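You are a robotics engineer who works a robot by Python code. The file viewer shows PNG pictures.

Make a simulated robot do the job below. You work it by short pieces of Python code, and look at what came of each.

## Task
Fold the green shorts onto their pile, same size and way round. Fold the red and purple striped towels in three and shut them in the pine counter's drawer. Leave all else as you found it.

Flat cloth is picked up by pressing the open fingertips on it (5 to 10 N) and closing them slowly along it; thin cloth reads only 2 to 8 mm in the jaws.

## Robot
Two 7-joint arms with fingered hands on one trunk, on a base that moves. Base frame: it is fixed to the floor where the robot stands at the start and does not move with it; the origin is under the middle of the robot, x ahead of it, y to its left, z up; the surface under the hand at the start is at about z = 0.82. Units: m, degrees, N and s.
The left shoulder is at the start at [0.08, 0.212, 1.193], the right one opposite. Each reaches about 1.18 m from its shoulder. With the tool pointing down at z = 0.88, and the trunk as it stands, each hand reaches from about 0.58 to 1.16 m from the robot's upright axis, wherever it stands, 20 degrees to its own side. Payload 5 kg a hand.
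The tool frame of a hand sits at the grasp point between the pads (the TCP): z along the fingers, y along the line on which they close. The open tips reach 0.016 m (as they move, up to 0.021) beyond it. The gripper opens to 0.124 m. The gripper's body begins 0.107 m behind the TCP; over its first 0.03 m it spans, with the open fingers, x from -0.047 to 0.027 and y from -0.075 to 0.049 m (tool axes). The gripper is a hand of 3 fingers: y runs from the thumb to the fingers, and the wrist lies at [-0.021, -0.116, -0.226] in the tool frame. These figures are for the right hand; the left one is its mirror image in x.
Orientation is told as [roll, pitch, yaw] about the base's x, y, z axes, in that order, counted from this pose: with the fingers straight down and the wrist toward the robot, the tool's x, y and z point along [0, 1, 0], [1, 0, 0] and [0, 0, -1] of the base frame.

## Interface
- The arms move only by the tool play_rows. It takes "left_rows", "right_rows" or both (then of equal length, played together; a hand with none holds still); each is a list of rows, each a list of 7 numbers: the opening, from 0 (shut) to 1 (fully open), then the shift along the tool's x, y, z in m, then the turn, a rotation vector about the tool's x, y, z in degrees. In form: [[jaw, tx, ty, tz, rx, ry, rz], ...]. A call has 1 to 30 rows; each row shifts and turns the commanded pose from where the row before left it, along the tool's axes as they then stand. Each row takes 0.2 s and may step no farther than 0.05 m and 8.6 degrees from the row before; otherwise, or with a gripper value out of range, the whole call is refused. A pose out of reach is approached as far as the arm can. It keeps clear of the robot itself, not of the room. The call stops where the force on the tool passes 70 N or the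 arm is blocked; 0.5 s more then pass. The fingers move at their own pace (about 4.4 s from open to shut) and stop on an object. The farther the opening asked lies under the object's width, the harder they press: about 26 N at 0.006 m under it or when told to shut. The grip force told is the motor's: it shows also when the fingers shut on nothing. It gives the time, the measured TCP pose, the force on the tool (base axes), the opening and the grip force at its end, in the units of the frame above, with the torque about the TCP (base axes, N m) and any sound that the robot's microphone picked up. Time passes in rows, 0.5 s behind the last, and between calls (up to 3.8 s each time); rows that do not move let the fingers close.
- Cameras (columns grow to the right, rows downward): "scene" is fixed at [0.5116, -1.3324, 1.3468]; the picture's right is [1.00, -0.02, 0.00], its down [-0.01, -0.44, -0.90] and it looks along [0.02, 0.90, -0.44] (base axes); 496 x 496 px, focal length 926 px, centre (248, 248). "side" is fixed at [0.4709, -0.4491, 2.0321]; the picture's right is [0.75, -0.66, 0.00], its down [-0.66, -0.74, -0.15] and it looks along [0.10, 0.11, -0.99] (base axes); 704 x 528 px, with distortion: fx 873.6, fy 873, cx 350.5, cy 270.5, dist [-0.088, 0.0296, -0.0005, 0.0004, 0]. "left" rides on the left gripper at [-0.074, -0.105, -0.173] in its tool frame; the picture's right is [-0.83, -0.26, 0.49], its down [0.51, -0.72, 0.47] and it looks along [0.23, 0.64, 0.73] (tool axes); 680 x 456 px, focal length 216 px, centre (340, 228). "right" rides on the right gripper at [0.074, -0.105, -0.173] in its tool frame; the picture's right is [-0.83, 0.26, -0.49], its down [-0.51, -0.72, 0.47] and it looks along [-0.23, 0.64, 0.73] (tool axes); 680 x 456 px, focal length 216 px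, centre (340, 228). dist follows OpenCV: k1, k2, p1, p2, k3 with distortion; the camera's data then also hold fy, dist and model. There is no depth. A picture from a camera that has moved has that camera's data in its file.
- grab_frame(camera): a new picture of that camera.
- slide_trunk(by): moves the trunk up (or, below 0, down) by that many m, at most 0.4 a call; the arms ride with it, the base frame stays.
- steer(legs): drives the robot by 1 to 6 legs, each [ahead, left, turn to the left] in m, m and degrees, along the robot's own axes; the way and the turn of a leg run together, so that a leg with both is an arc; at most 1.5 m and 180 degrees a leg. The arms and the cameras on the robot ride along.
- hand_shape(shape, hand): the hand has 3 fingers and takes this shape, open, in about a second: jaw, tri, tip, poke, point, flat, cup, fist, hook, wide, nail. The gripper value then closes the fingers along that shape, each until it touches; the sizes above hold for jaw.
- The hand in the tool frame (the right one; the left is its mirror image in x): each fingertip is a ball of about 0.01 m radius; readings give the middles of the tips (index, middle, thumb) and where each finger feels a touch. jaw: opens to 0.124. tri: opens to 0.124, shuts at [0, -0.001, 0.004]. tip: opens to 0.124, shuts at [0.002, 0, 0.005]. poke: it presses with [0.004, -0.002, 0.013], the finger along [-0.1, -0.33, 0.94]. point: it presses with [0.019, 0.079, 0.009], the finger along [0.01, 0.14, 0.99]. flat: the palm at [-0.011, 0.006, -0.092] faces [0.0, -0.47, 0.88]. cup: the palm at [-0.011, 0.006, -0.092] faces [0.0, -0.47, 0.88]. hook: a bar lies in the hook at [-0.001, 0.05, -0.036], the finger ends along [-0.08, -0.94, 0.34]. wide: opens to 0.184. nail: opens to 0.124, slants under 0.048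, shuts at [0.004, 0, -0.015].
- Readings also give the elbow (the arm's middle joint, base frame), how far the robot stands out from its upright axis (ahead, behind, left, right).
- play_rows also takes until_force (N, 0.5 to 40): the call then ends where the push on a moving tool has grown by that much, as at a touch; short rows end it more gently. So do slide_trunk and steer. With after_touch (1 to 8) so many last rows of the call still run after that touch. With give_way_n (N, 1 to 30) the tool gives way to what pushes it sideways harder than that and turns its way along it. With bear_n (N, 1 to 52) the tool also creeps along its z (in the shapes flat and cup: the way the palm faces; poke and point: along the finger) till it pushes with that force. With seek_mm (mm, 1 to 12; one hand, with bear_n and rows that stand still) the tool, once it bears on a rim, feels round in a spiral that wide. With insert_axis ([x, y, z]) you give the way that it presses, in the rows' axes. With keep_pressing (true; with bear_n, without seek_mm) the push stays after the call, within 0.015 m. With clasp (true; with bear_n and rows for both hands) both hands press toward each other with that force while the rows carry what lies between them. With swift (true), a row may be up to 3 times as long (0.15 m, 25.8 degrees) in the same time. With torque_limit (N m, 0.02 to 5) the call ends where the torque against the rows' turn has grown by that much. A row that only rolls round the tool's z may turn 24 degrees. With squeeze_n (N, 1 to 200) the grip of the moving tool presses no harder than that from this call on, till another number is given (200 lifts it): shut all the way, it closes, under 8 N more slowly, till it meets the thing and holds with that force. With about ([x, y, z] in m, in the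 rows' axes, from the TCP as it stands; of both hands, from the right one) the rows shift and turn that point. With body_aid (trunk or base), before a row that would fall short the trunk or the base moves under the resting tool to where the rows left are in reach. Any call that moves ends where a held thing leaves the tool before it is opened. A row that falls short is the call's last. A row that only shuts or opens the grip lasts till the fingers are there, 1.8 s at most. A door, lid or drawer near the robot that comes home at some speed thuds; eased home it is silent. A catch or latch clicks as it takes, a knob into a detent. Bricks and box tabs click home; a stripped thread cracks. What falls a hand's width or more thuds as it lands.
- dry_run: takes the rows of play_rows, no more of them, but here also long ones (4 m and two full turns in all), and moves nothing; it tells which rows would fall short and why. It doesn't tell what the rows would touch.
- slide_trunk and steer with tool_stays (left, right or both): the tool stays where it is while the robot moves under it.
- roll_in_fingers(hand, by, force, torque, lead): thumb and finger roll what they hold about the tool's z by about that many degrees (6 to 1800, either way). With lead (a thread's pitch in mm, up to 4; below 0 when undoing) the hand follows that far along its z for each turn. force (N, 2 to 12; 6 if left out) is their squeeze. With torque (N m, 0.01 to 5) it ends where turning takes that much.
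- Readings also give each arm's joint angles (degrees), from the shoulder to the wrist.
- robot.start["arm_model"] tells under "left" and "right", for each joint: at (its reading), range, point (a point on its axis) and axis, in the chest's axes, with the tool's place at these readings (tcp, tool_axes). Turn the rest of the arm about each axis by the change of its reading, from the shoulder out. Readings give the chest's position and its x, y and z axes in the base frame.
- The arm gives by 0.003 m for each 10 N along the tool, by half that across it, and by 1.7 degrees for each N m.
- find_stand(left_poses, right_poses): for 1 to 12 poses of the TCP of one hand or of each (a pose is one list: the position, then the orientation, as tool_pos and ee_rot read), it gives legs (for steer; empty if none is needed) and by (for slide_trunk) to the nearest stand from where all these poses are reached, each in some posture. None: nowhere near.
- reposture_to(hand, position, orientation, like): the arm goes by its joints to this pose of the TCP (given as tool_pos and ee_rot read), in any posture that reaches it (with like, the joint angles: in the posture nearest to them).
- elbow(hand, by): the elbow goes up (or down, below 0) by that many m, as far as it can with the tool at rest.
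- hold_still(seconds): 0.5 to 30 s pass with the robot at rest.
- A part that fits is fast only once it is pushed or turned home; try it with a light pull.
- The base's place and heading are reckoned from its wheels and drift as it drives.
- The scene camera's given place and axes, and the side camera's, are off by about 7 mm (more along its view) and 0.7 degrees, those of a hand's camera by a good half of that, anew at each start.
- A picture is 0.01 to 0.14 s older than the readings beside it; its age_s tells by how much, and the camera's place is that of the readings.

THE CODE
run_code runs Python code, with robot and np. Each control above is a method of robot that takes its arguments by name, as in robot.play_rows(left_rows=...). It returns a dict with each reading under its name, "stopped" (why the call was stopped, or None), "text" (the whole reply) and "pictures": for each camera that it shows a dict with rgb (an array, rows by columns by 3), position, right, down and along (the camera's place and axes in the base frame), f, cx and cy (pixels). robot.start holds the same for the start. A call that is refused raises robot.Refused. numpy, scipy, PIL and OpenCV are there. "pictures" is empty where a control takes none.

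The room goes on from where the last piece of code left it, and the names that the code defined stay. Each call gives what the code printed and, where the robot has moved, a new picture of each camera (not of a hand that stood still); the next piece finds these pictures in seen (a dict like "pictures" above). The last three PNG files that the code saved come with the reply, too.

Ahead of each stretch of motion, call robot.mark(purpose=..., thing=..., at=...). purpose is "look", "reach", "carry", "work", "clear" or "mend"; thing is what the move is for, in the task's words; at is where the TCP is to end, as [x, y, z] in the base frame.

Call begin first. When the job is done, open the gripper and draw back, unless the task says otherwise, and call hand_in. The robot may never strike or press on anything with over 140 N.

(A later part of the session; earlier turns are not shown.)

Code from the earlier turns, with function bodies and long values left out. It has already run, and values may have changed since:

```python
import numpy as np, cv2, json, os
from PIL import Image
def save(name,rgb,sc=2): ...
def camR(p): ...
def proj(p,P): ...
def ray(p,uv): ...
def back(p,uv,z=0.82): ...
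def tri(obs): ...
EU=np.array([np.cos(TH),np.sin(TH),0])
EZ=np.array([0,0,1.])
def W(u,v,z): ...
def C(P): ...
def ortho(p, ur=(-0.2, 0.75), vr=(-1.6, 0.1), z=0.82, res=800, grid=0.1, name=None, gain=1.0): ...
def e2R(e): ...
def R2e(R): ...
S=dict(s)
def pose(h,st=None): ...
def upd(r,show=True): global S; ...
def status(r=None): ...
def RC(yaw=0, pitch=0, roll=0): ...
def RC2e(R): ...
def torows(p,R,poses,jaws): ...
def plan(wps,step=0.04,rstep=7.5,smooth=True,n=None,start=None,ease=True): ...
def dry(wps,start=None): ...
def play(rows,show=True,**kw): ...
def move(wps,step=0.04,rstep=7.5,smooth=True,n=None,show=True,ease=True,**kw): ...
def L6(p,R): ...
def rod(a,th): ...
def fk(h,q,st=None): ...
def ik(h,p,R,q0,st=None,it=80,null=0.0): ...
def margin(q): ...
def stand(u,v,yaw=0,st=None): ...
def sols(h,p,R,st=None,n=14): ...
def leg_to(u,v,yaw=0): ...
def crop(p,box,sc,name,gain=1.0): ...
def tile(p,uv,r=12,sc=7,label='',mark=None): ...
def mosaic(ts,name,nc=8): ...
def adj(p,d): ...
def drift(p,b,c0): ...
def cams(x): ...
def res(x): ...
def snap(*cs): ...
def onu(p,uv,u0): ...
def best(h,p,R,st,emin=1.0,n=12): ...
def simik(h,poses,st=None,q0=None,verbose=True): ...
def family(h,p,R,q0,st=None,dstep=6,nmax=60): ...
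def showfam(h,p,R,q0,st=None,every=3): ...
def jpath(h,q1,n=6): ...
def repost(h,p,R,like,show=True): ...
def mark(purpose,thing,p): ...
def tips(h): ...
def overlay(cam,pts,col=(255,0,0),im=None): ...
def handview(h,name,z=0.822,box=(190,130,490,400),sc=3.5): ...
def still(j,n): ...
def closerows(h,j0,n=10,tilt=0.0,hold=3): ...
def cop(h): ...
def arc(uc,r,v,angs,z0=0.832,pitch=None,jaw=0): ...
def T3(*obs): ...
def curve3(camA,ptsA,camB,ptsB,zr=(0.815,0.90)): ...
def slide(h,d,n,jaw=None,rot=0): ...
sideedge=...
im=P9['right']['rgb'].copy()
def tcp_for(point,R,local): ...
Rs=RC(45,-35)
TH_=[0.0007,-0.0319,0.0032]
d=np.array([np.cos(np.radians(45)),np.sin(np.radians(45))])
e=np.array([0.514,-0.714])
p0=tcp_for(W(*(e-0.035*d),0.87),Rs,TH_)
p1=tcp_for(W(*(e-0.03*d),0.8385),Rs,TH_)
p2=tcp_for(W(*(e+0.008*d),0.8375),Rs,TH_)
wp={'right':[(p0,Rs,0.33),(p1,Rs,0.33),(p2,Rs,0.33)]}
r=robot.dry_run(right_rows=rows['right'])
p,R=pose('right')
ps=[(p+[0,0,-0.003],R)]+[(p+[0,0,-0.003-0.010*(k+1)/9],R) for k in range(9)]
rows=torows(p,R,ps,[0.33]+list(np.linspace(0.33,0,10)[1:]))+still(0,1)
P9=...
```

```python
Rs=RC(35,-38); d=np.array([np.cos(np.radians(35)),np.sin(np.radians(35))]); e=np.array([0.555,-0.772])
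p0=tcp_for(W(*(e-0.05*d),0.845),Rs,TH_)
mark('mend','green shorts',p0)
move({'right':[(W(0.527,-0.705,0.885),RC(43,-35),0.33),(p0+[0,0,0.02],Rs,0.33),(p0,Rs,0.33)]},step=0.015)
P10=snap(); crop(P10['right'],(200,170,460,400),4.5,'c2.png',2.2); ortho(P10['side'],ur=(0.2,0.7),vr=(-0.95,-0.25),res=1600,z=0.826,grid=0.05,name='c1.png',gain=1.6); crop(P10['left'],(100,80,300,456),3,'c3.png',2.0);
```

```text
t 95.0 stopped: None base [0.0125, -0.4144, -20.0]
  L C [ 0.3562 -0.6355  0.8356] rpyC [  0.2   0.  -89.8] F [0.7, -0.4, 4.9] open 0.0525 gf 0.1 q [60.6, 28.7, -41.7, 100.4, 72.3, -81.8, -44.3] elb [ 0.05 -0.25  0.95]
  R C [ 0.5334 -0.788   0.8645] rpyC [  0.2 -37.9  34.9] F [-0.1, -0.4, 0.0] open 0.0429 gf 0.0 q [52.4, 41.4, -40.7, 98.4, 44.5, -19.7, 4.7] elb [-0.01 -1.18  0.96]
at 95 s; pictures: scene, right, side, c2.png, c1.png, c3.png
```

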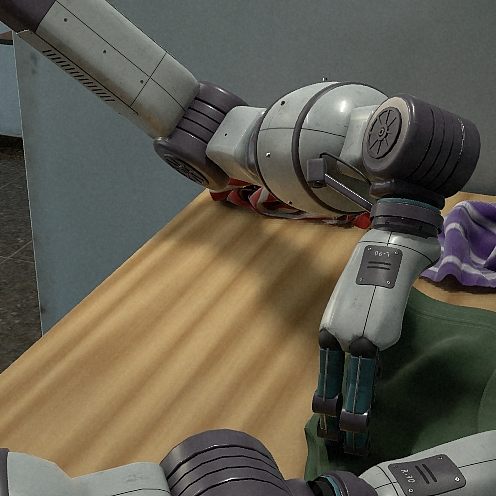

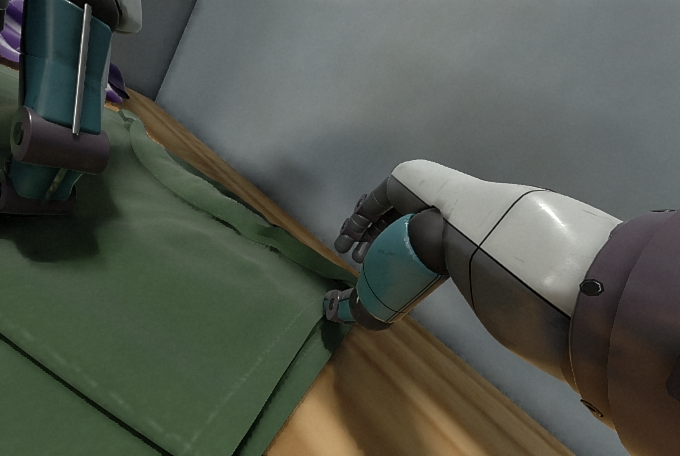

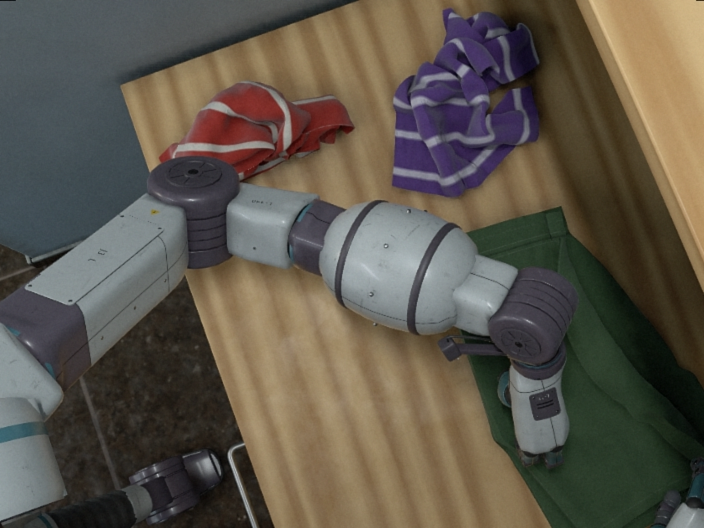

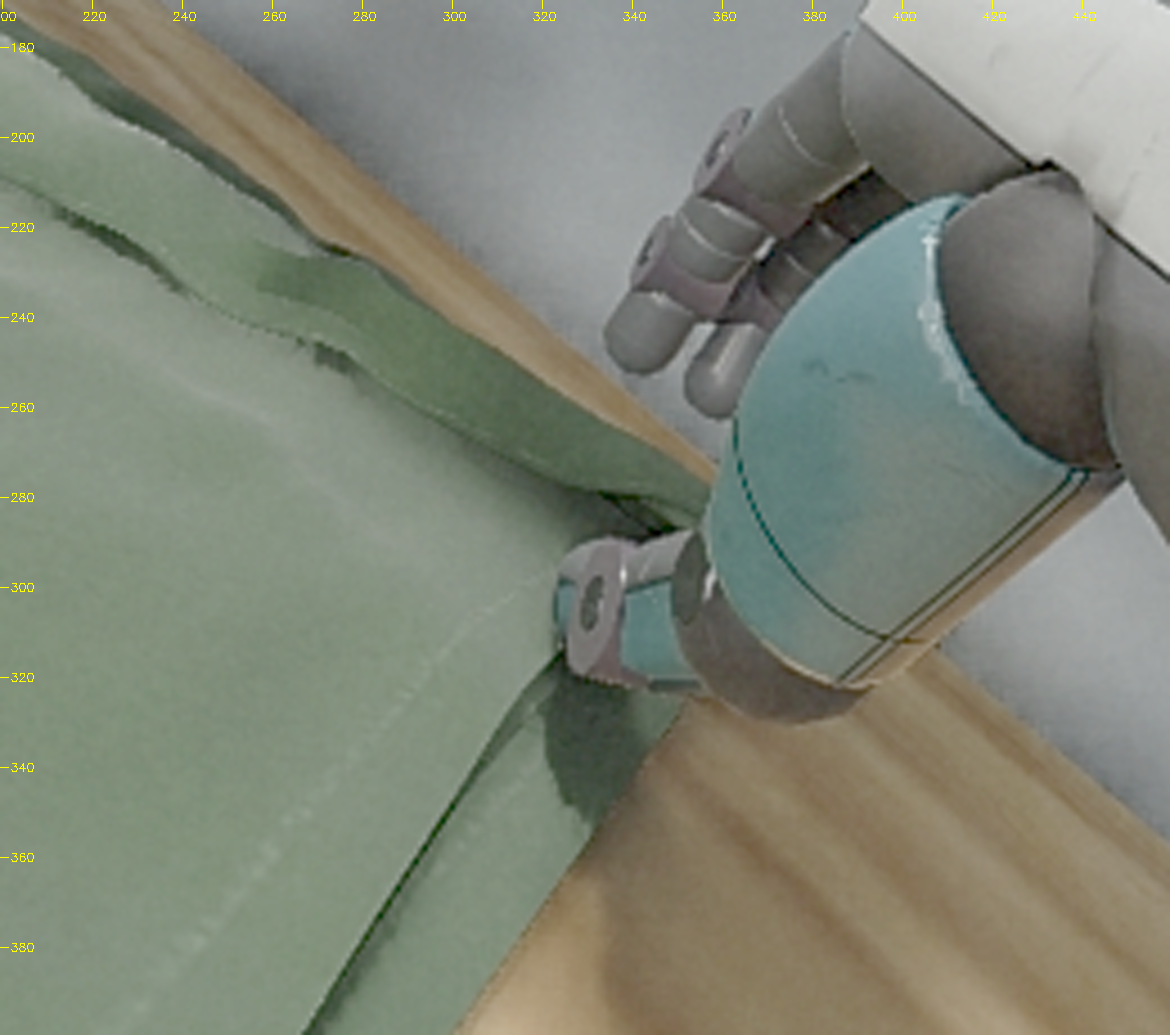

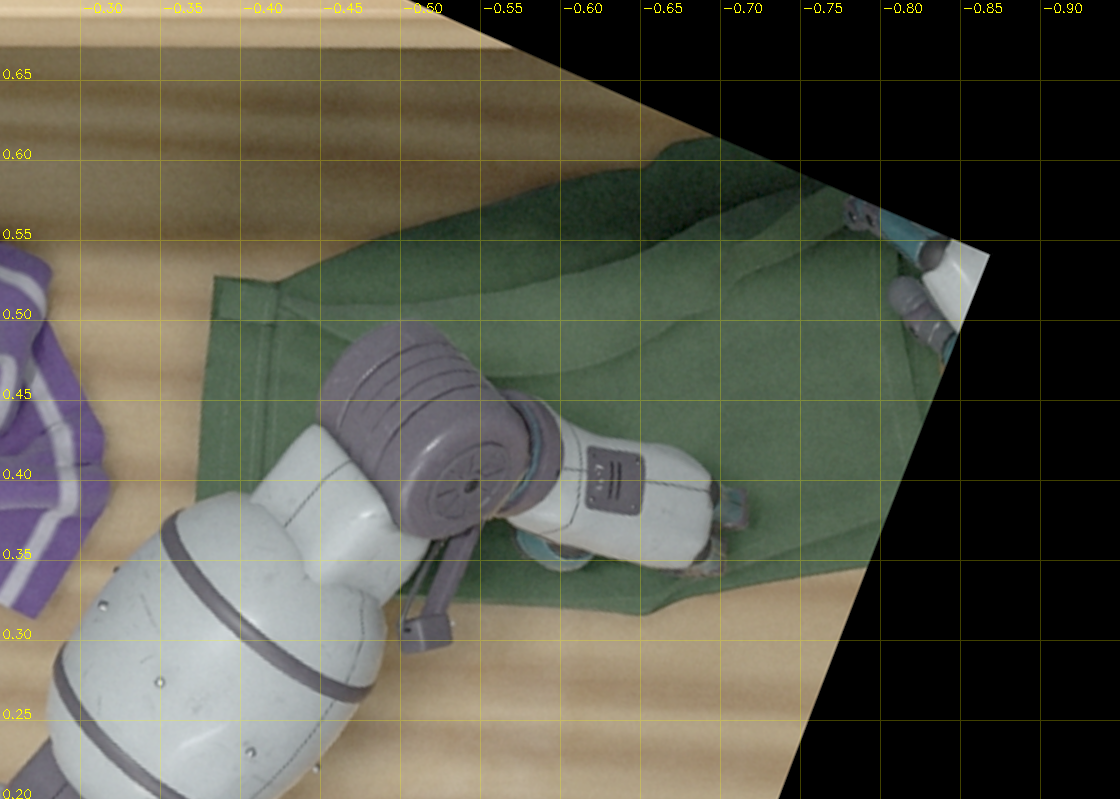

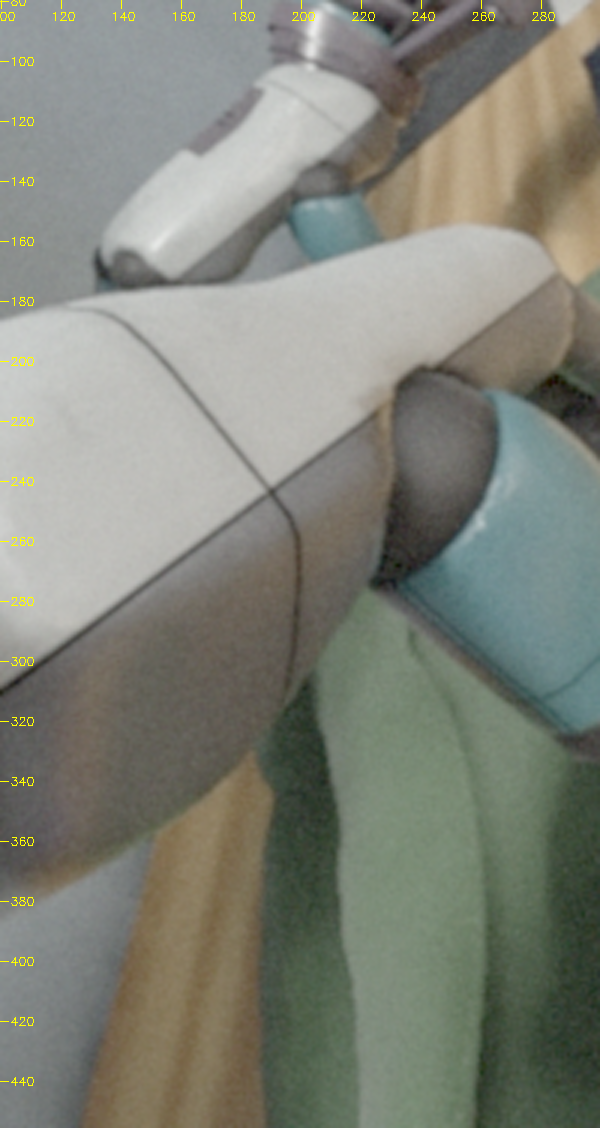

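```python
crop(P10['side'],(600,370,704,500),7,'c1.png',2.2)
sideedge=[proj(P10['side'],W(u,v,0.826)) for u,v in [(0.505,-0.685),(0.522,-0.708),(0.535,-0.733),(0.548,-0.755),(0.558,-0.775),(0.565,-0.79)]]
print(np.array(sideedge).round(1))
curve3(P10['right'],[(255,241),(277,250),(295,260),(315,273),(333,279)],P10['side'],sideedge)
print('hem edge',[C(back(P10['right'],uv,0.83)).round(3) for uv in [(268,398),(300,348),(324,316)]])
print('lower hem',[C(back(P10['right'],uv,0.823)).round(3) for uv in [(302,398),(351,325)]])
```

```text
[[628.6 411.2]
 [646.1 422.4]
 [661.7 436. ]
 [676.3 447.6]
 [688.5 458.6]
 [697.2 467. ]]
(255, 241) [ 0.515 -0.701  0.832] 0.4
(277, 250) [ 0.527 -0.722  0.836] 0.3
(295, 260) [ 0.538 -0.742  0.837] 0.1
(315, 273) [ 0.551 -0.765  0.835] 0.2
(333, 279) [ 0.558 -0.784  0.841] 0.1
hem edge [array([ 0.425, -0.826,  0.83 ]), array([ 0.464, -0.817,  0.83 ]), array([ 0.511, -0.809,  0.83 ])]
lower hem [array([ 0.447, -0.838,  0.823]), array([ 0.546, -0.829,  0.823])]
at 95 s; pictures: c1.png
```

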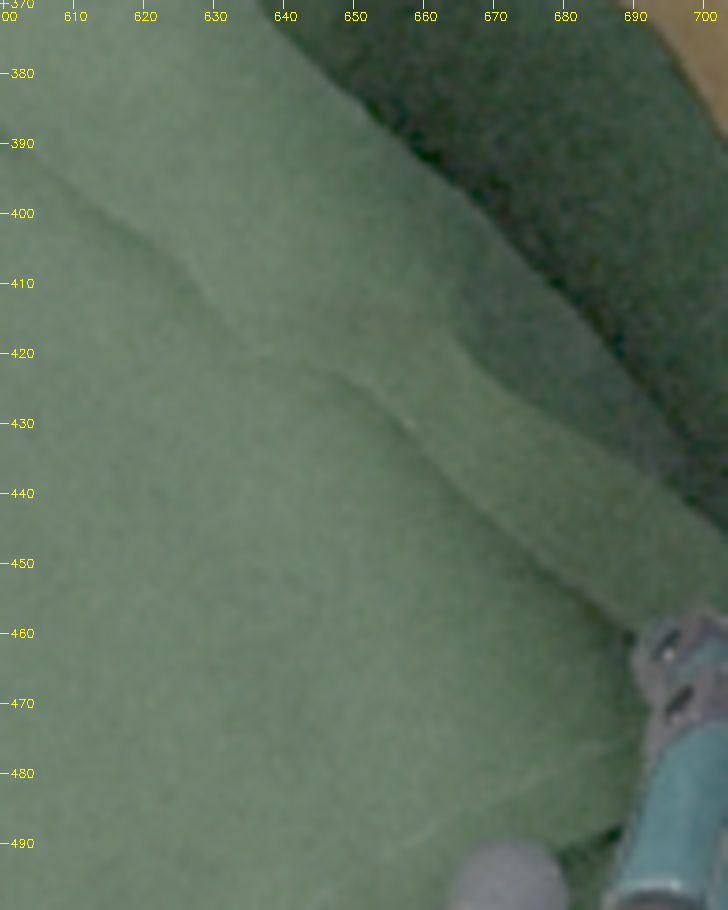

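```python
TS=[0.001,-0.011,0.004]
Rs=RC(75,-30)
pa=tcp_for(W(0.489,-0.620,0.852),Rs,TS)
wp={'right':[(W(0.525,-0.76,0.895),RC(50,-33),0),(pa+[0,0,0.025],Rs,0),(pa,Rs,0)]}
rows,ps=plan(wp,step=0.022); print(len(rows['right']))
r=robot.dry_run(right_rows=rows['right']); print(r['text'].split('\n')[0])
if 'fall short' not in r['text']:
    mark('mend','green shorts',pa); play(rows)
    P10=snap(); im=overlay(P10['right'],tips('right')); g=tips('right')[2].copy(); g[2]=0.83; overlay(P10['right'],[g],(0,255,255),im); crop(im,(230,170,460,400),4.5,'c2.png',2.2); ortho(P10['side'],ur=(0.3,0.7),vr=(-0.8,-0.4),res=2400,z=0.84,grid=0.05,name='c1.png',gain=2);print([C(t) for t in tips('right')])
```

```text
12
every row is in reach
t 97.9 stopped: None base [0.0125, -0.4144, -20.0]
  L C [ 0.3564 -0.6354  0.8358] rpyC [  0.2  -0.1 -89.8] F [1.6, -0.5, 4.7] open 0.0518 gf 0.1 q [60.6, 28.7, -41.7, 100.4, 72.4, -81.7, -44.4] elb [ 0.05 -0.25  0.95]
  R C [ 0.4928 -0.6117  0.861 ] rpyC [ -0.2 -30.2  75.2] F [-0.6, -0.6, -0.5] open 0.0 gf 3.7 q [72.7, 31.5, -59.6, 83.1, 106.3, -39.4, -57.4] elb [ 0.11 -1.1   1.01]
[array([ 0.4855, -0.6025,  0.8596]), array([ 0.5091, -0.6106,  0.8592]), array([ 0.4916, -0.6176,  0.8538])]
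at 98 s; pictures: scene, right, side, c2.png, c1.png
```

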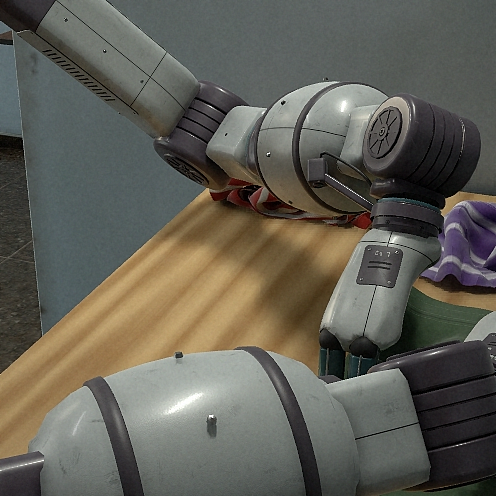

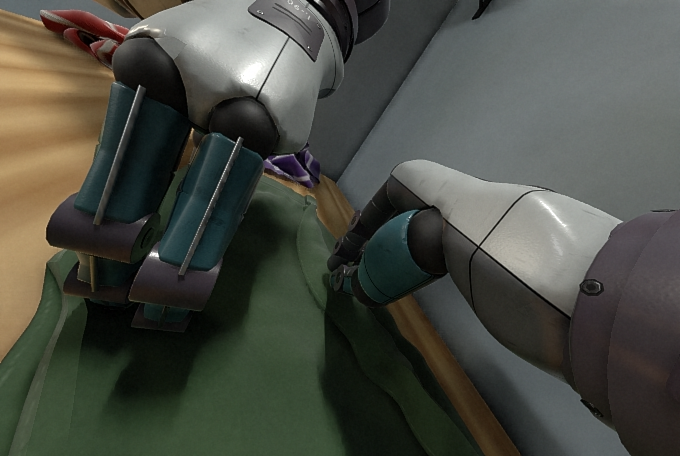

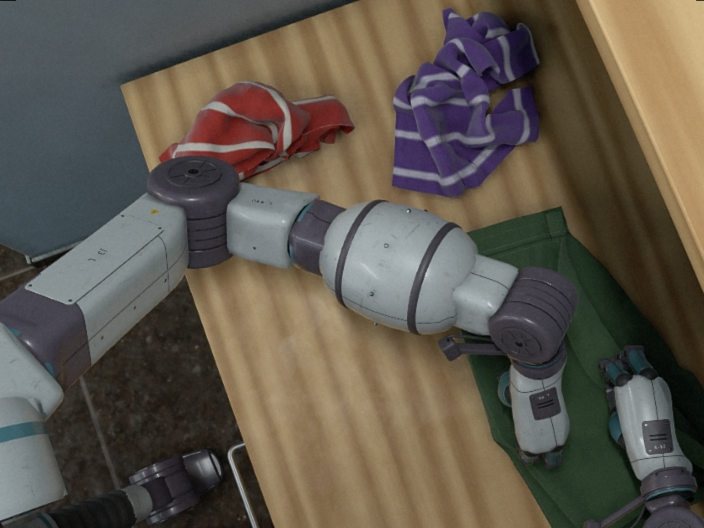

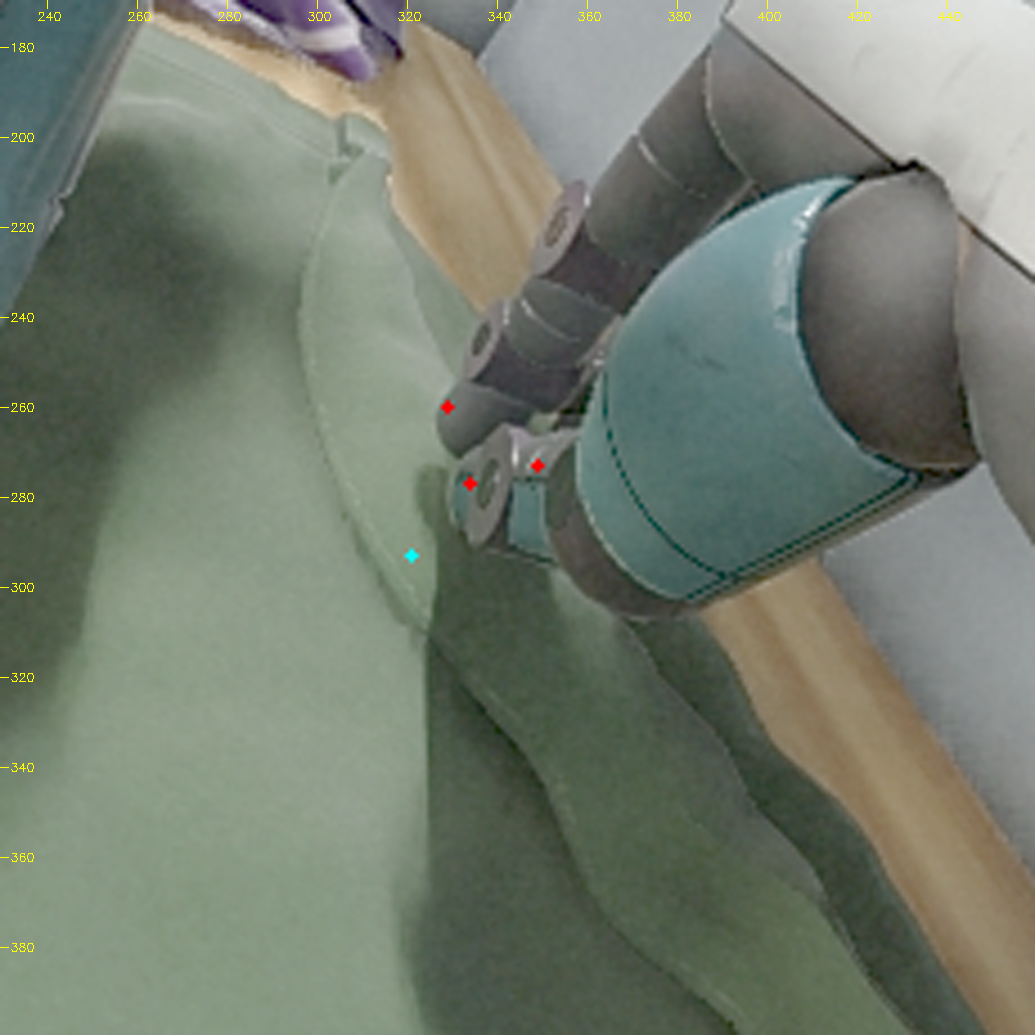

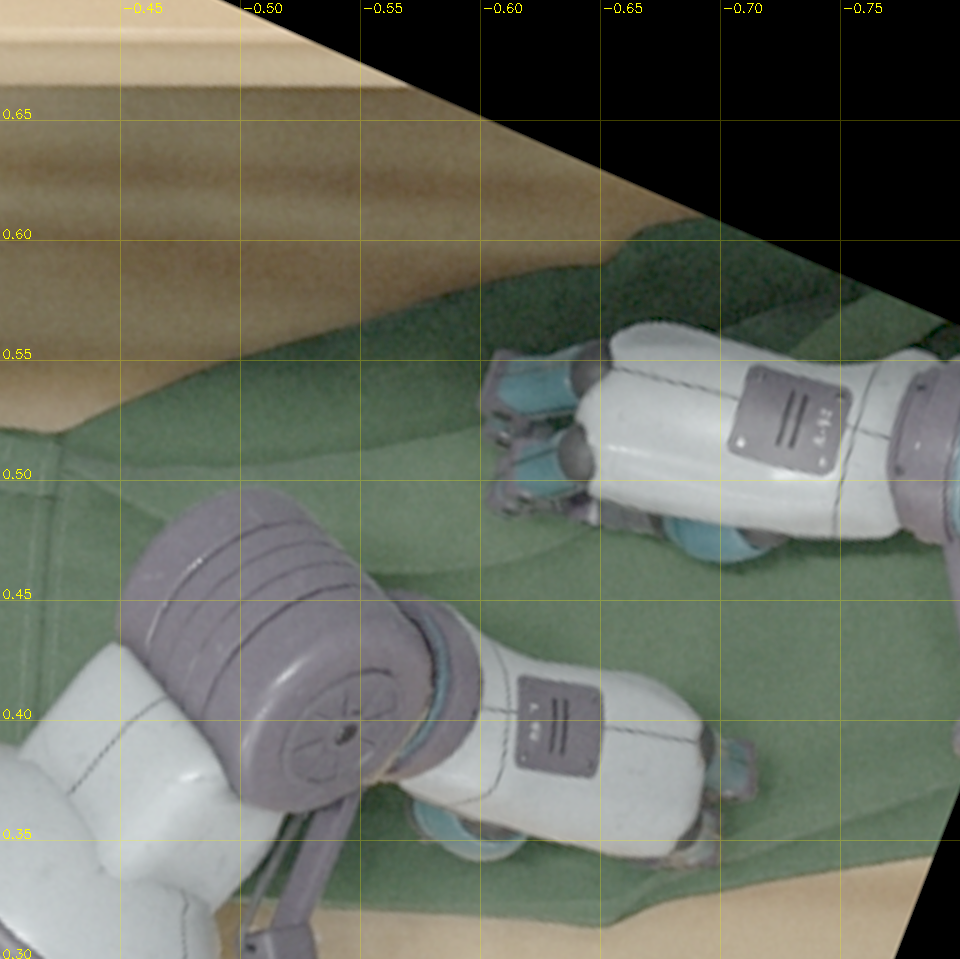

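```python
mark('mend','green shorts',W(0.625,-0.595,0.845))
p,R=pose('right')
move({'right':[(p-0.003*EU-0.015*EZ,R,0)]},n=2,show=False)
play({'right':still(0,3)},bear_n=3)
play({'right':slide('right',(0.13,0.018,0),13,rot=-10)},bear_n=3)
P10=snap(); crop(P10['right'],(130,120,480,420),3.4,'c2.png',2.2); ortho(P10['side'],ur=(0.2,0.7),vr=(-0.95,-0.25),res=1600,z=0.826,grid=0.05,name='c1.png',gain=1.8);
```

```text
t 99.8 stopped: None base [0.0125, -0.4144, -20.0]
  L C [ 0.3562 -0.6354  0.8357] rpyC [  0.3   0.  -89.8] F [1.5, -0.2, 4.7] open 0.0518 gf 0.0 q [60.5, 28.7, -41.7, 100.4, 72.3, -81.7, -44.3] elb [ 0.05 -0.25  0.95]
  R C [ 0.4896 -0.6119  0.8452] rpyC [ -0.2 -30.1  75.1] F [0.1, -0.6, 0.9] open 0.0 gf 26.0 q [71.4, 31.1, -59.2, 82.4, 106.3, -39.1, -58.9] elb [ 0.11 -1.1   1.  ]
t 102.9 stopped: None base [0.0125, -0.4144, -20.0]
  L C [ 0.3563 -0.635   0.8356] rpyC [  0.3  -0.1 -89.8] F [1.5, -1.1, 4.4] open 0.053 gf 0.1 q [60.5, 28.8, -41.7, 100.5, 72.4, -81.7, -44.4] elb [ 0.05 -0.25  0.95]
  R C [ 0.6214 -0.5913  0.8407] rpyC [ -0.3 -30.3  65.1] F [0.0, -0.2, 0.6] open 0.0 gf 3.3 q [76.7, 18.9, -55.3, 60.3, 104.2, -38.2, -61.7] elb [ 0.16 -1.    1.01]
at 103 s; pictures: scene, right, side, c2.png, c1.png
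```

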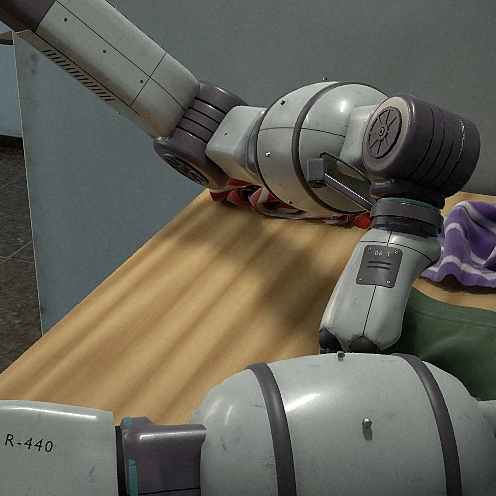

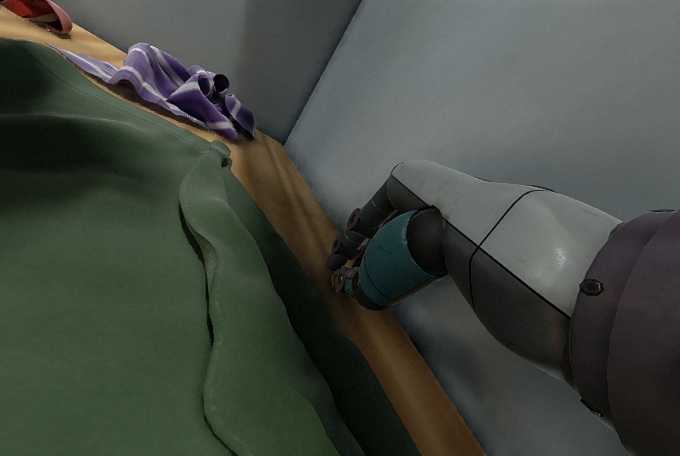

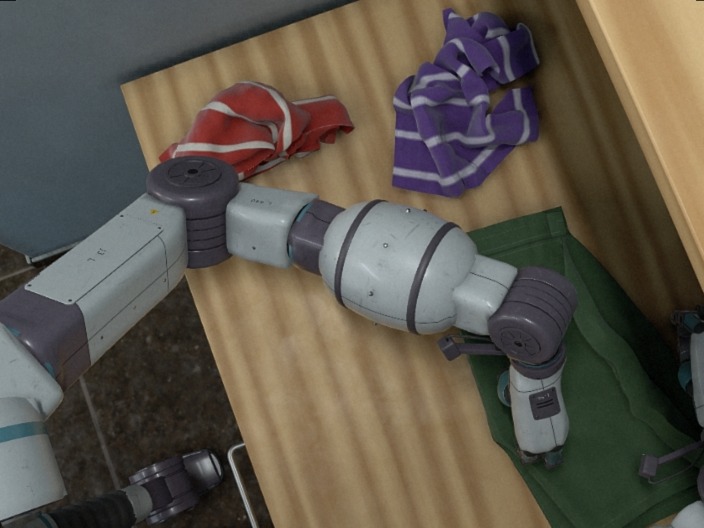

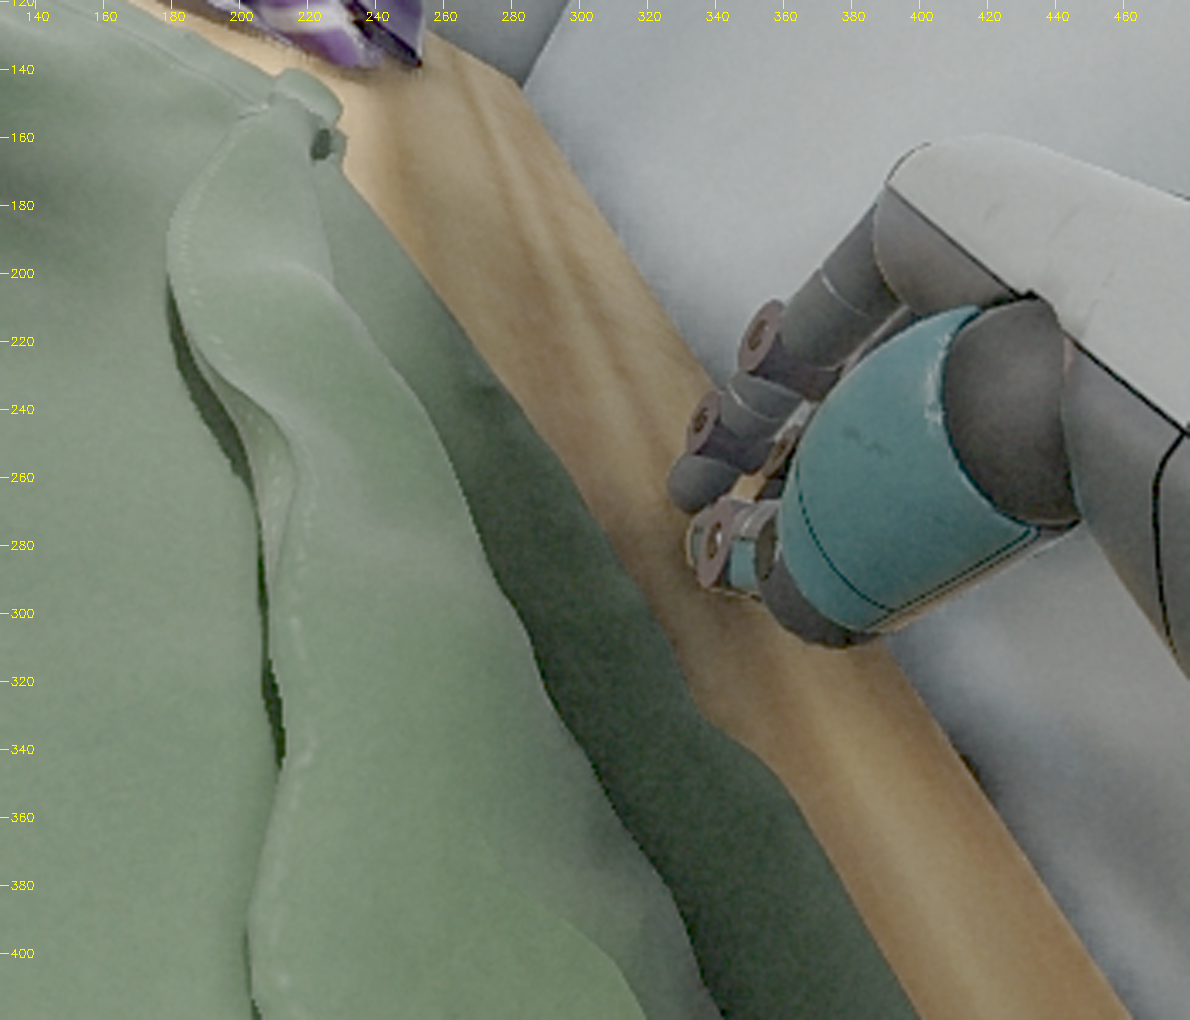

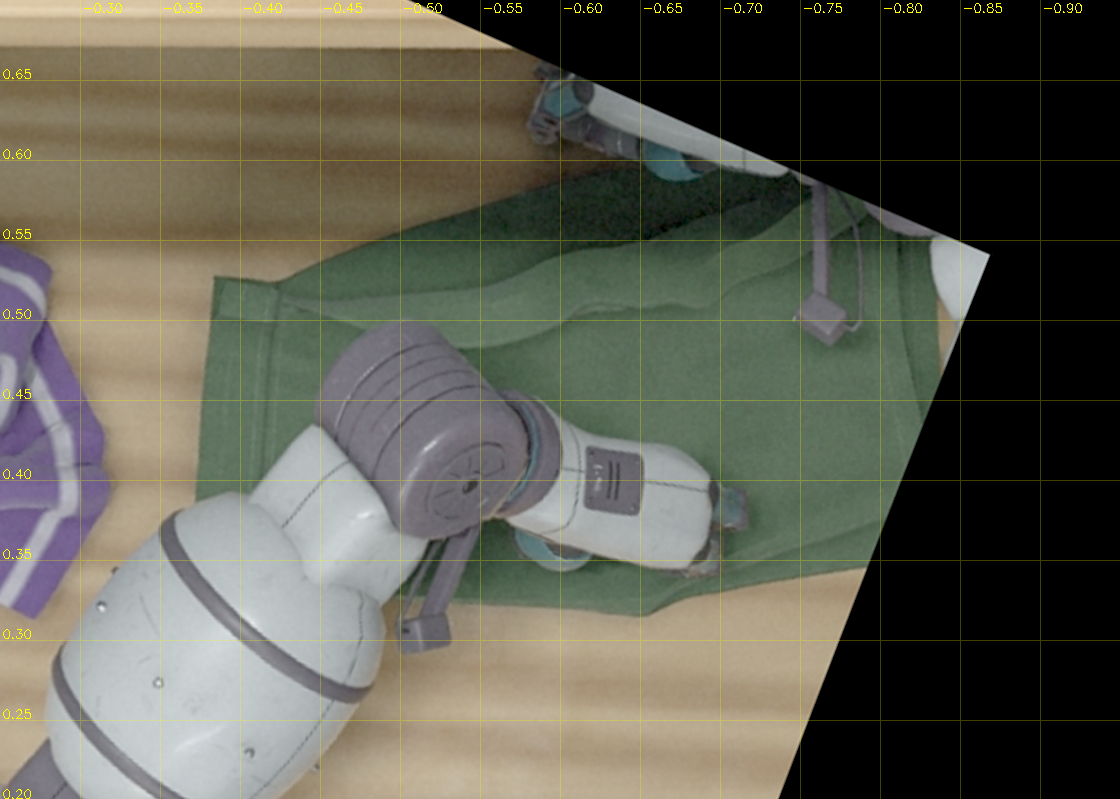

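```python
crop(P10['side'],(550,220,704,470),4,'c1.png',2.2)
sideedge=[proj(P10['side'],W(u,v,0.826)) for u,v in [(0.49,-0.48),(0.484,-0.54),(0.487,-0.57),(0.497,-0.595),(0.509,-0.62),(0.511,-0.655),(0.511,-0.69),(0.524,-0.712),(0.536,-0.735)]]
print(np.array(sideedge).round(1))
curve3(P10['right'],[(180,190),(183,210),(192,228),(207,242),(214,262),(211,290),(212,330),(206,370),(203,400)],P10['side'],sideedge)
print('shadow line',[C(back(P10['right'],uv,0.829)).round(3) for uv in [(181,222),(192,245),(203,262),(207,310)]])
```

```text
[[562.3 277.6]
 [574.8 318.9]
 [585.  338.2]
 [598.4 352.4]
 [613.2 366.1]
 [624.2 389.2]
 [633.9 413. ]
 [648.6 424.6]
 [662.9 437.1]]
(180, 190) [ 0.484 -0.586  0.863] 0.2
(183, 210) [ 0.488 -0.592  0.854] 0.1
(192, 228) [ 0.495 -0.606  0.853] 0.2
(207, 242) [ 0.496 -0.65   0.88 ] 1.1
(214, 262) [ 0.493 -0.683  0.9  ] 2.0
(211, 290) [ 0.494 -0.688  0.897] 0.0
(212, 330) [ 0.498 -0.691  0.887] 0.1
(206, 370) [ 0.502 -0.692  0.871] 0.1
(203, 400) [ 0.506 -0.693  0.858] 0.1
shadow line [array([ 0.491, -0.567,  0.829]), array([ 0.5  , -0.59 ,  0.829]), array([ 0.508, -0.604,  0.829]), array([ 0.513, -0.64 ,  0.829])]
at 103 s; pictures: c1.png
```

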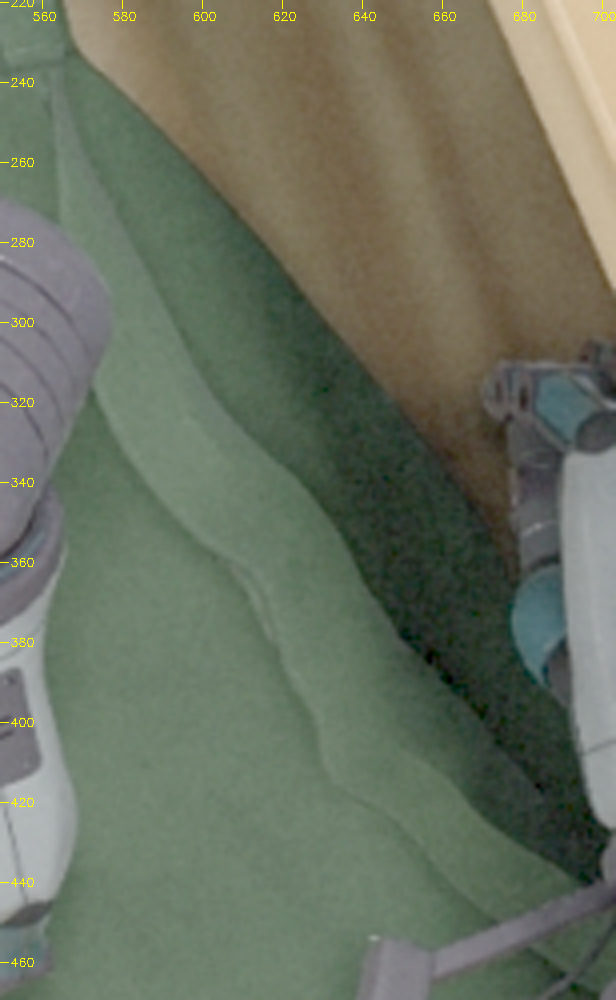

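```python
TO=[0.0,-0.047,0.003]; Rs=RC(68,-38)
pa=tcp_for(W(0.476,-0.587,0.84),Rs,TO)
wp={'right':[(W(0.60,-0.585,0.895),RC(66,-34),0.6),(pa+[0,0,0.04],Rs,0.6),(pa,Rs,0.6)]}
rows,ps=plan(wp,step=0.014); print(len(rows['right']),C(pa))
r=robot.dry_run(right_rows=rows['right']); print(r['text'].split('\n')[0])
if 'fall short' not in r['text']:
    mark('mend','green shorts',pa); play(rows,show=False)
    play({'right':still(0.6,7)},bear_n=4); print([C(t) for t in tips('right')])
    P10=snap(); crop(P10['right'],(230,170,460,400),4.5,'c2.png',2.2); ortho(P10['side'],ur=(0.3,0.7),vr=(-0.8,-0.4),res=2400,z=0.83,grid=0.05,name='c1.png',gain=2)
```

```text
17 [ 0.4892 -0.5544  0.8713]
every row is in reach
t 108.4 stopped: None base [0.0125, -0.4144, -20.0]
  L C [ 0.3558 -0.6359  0.8355] rpyC [  0.3   0.  -89.9] F [0.7, -1.6, 5.1] open 0.041 gf 0.5 q [60.5, 28.7, -41.8, 100.3, 72.3, -81.7, -44.4] elb [ 0.05 -0.25  0.95]
  R C [ 0.4892 -0.5538  0.8694] rpyC [ -0.1 -37.8  68. ] F [-1.5, -1.2, 3.2] open 0.0749 gf 0.1 q [68.2, 28.2, -57.9, 86.6, 99.3, -27.6, -51.1] elb [ 0.1  -1.08  0.98]
[array([ 0.4972, -0.5137,  0.8941]), array([ 0.52  , -0.5226,  0.8949]), array([ 0.4768, -0.5856,  0.8375])]
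at 109 s; pictures: scene, right, left, side, c2.png, c1.png
```

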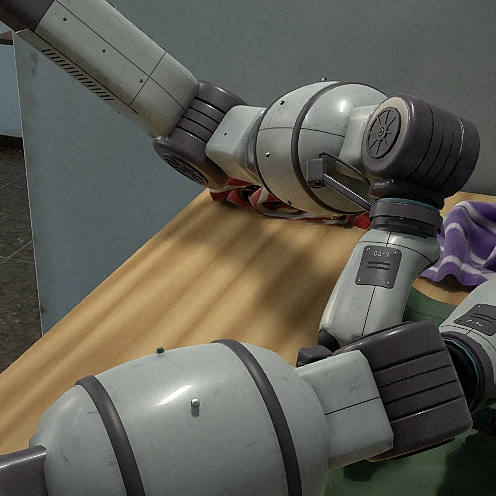

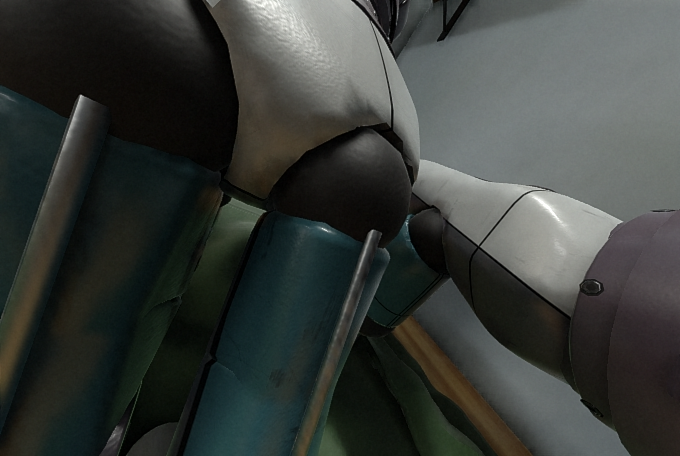

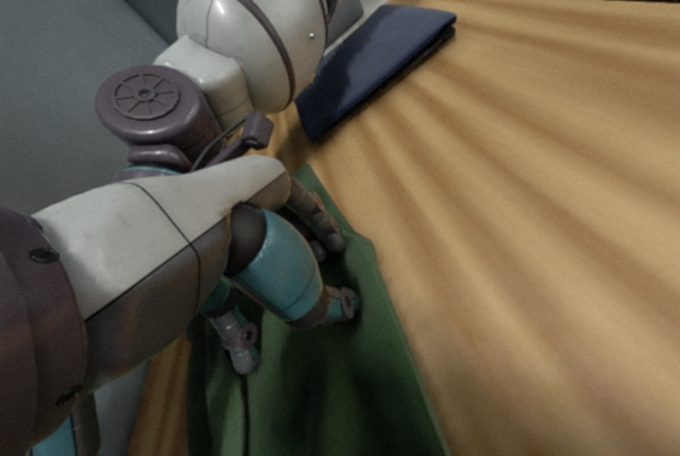

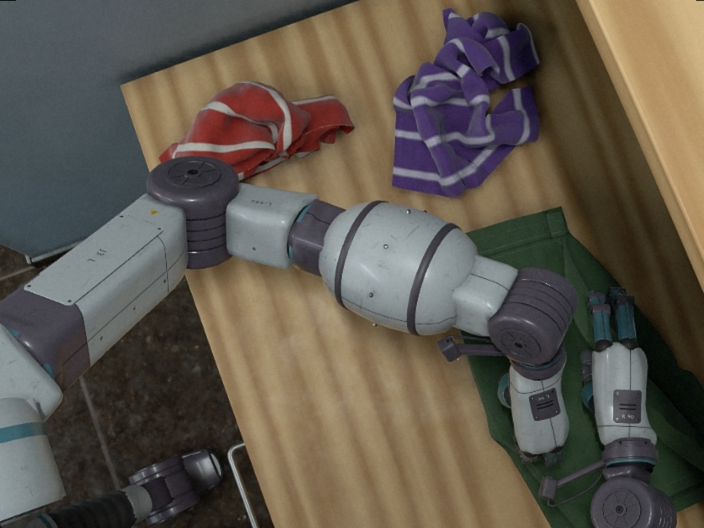

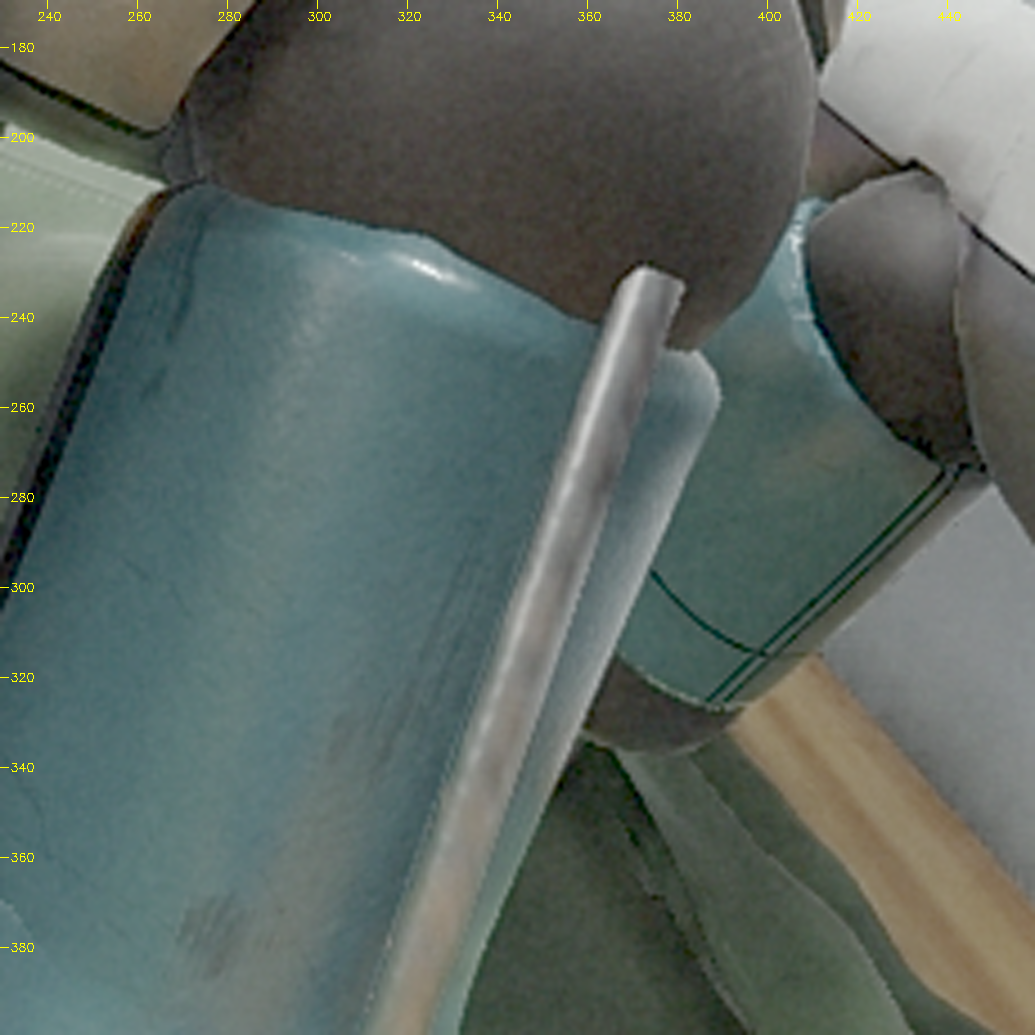

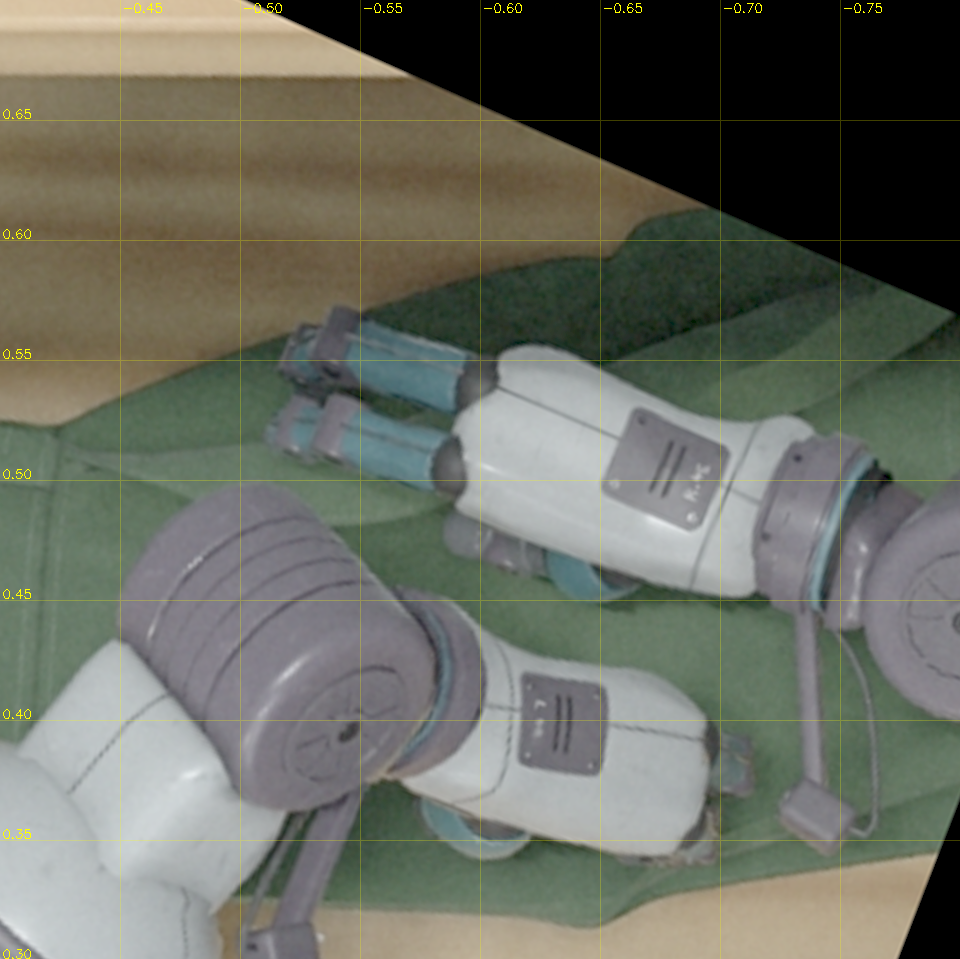

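```python
P10=snap('left'); a=crop(P10['left'],(170,280,320,456),4,None,2.2)
mark('mend','green shorts',W(0.62,-0.555,0.868))
play({'right':slide('right',(0.045,-0.006,0),6)},bear_n=4)
P10=snap(); b=crop(P10['left'],(170,280,320,456),4,None,2.2); Image.fromarray(np.hstack([a,b])).save('c1.png'); crop(P10['right'],(230,170,460,400),4.5,'c2.png',2.2);print([C(t) for t in tips('right')])
```

```text
t 110.2 stopped: None base [0.0125, -0.4144, -20.0]
  L C [ 0.3562 -0.6355  0.8354] rpyC [  0.3   0.  -89.9] F [0.8, -1.1, 5.1] open 0.041 gf 0.7 q [60.5, 28.7, -41.8, 100.3, 72.3, -81.7, -44.5] elb [ 0.05 -0.25  0.95]
  R C [ 0.5333 -0.5592  0.8701] rpyC [  0.3 -37.6  67.7] F [-1.3, 0.3, 1.7] open 0.075 gf 0.0 q [69.5, 24.5, -54.3, 78.6, 103.4, -32.4, -57.5] elb [ 0.12 -1.05  0.98]
[array([ 0.5415, -0.5191,  0.8947]), array([ 0.5643, -0.528 ,  0.8953]), array([ 0.5199, -0.5923,  0.8377])]
at 110 s; pictures: scene, right, side, c1.png, c2.png
```

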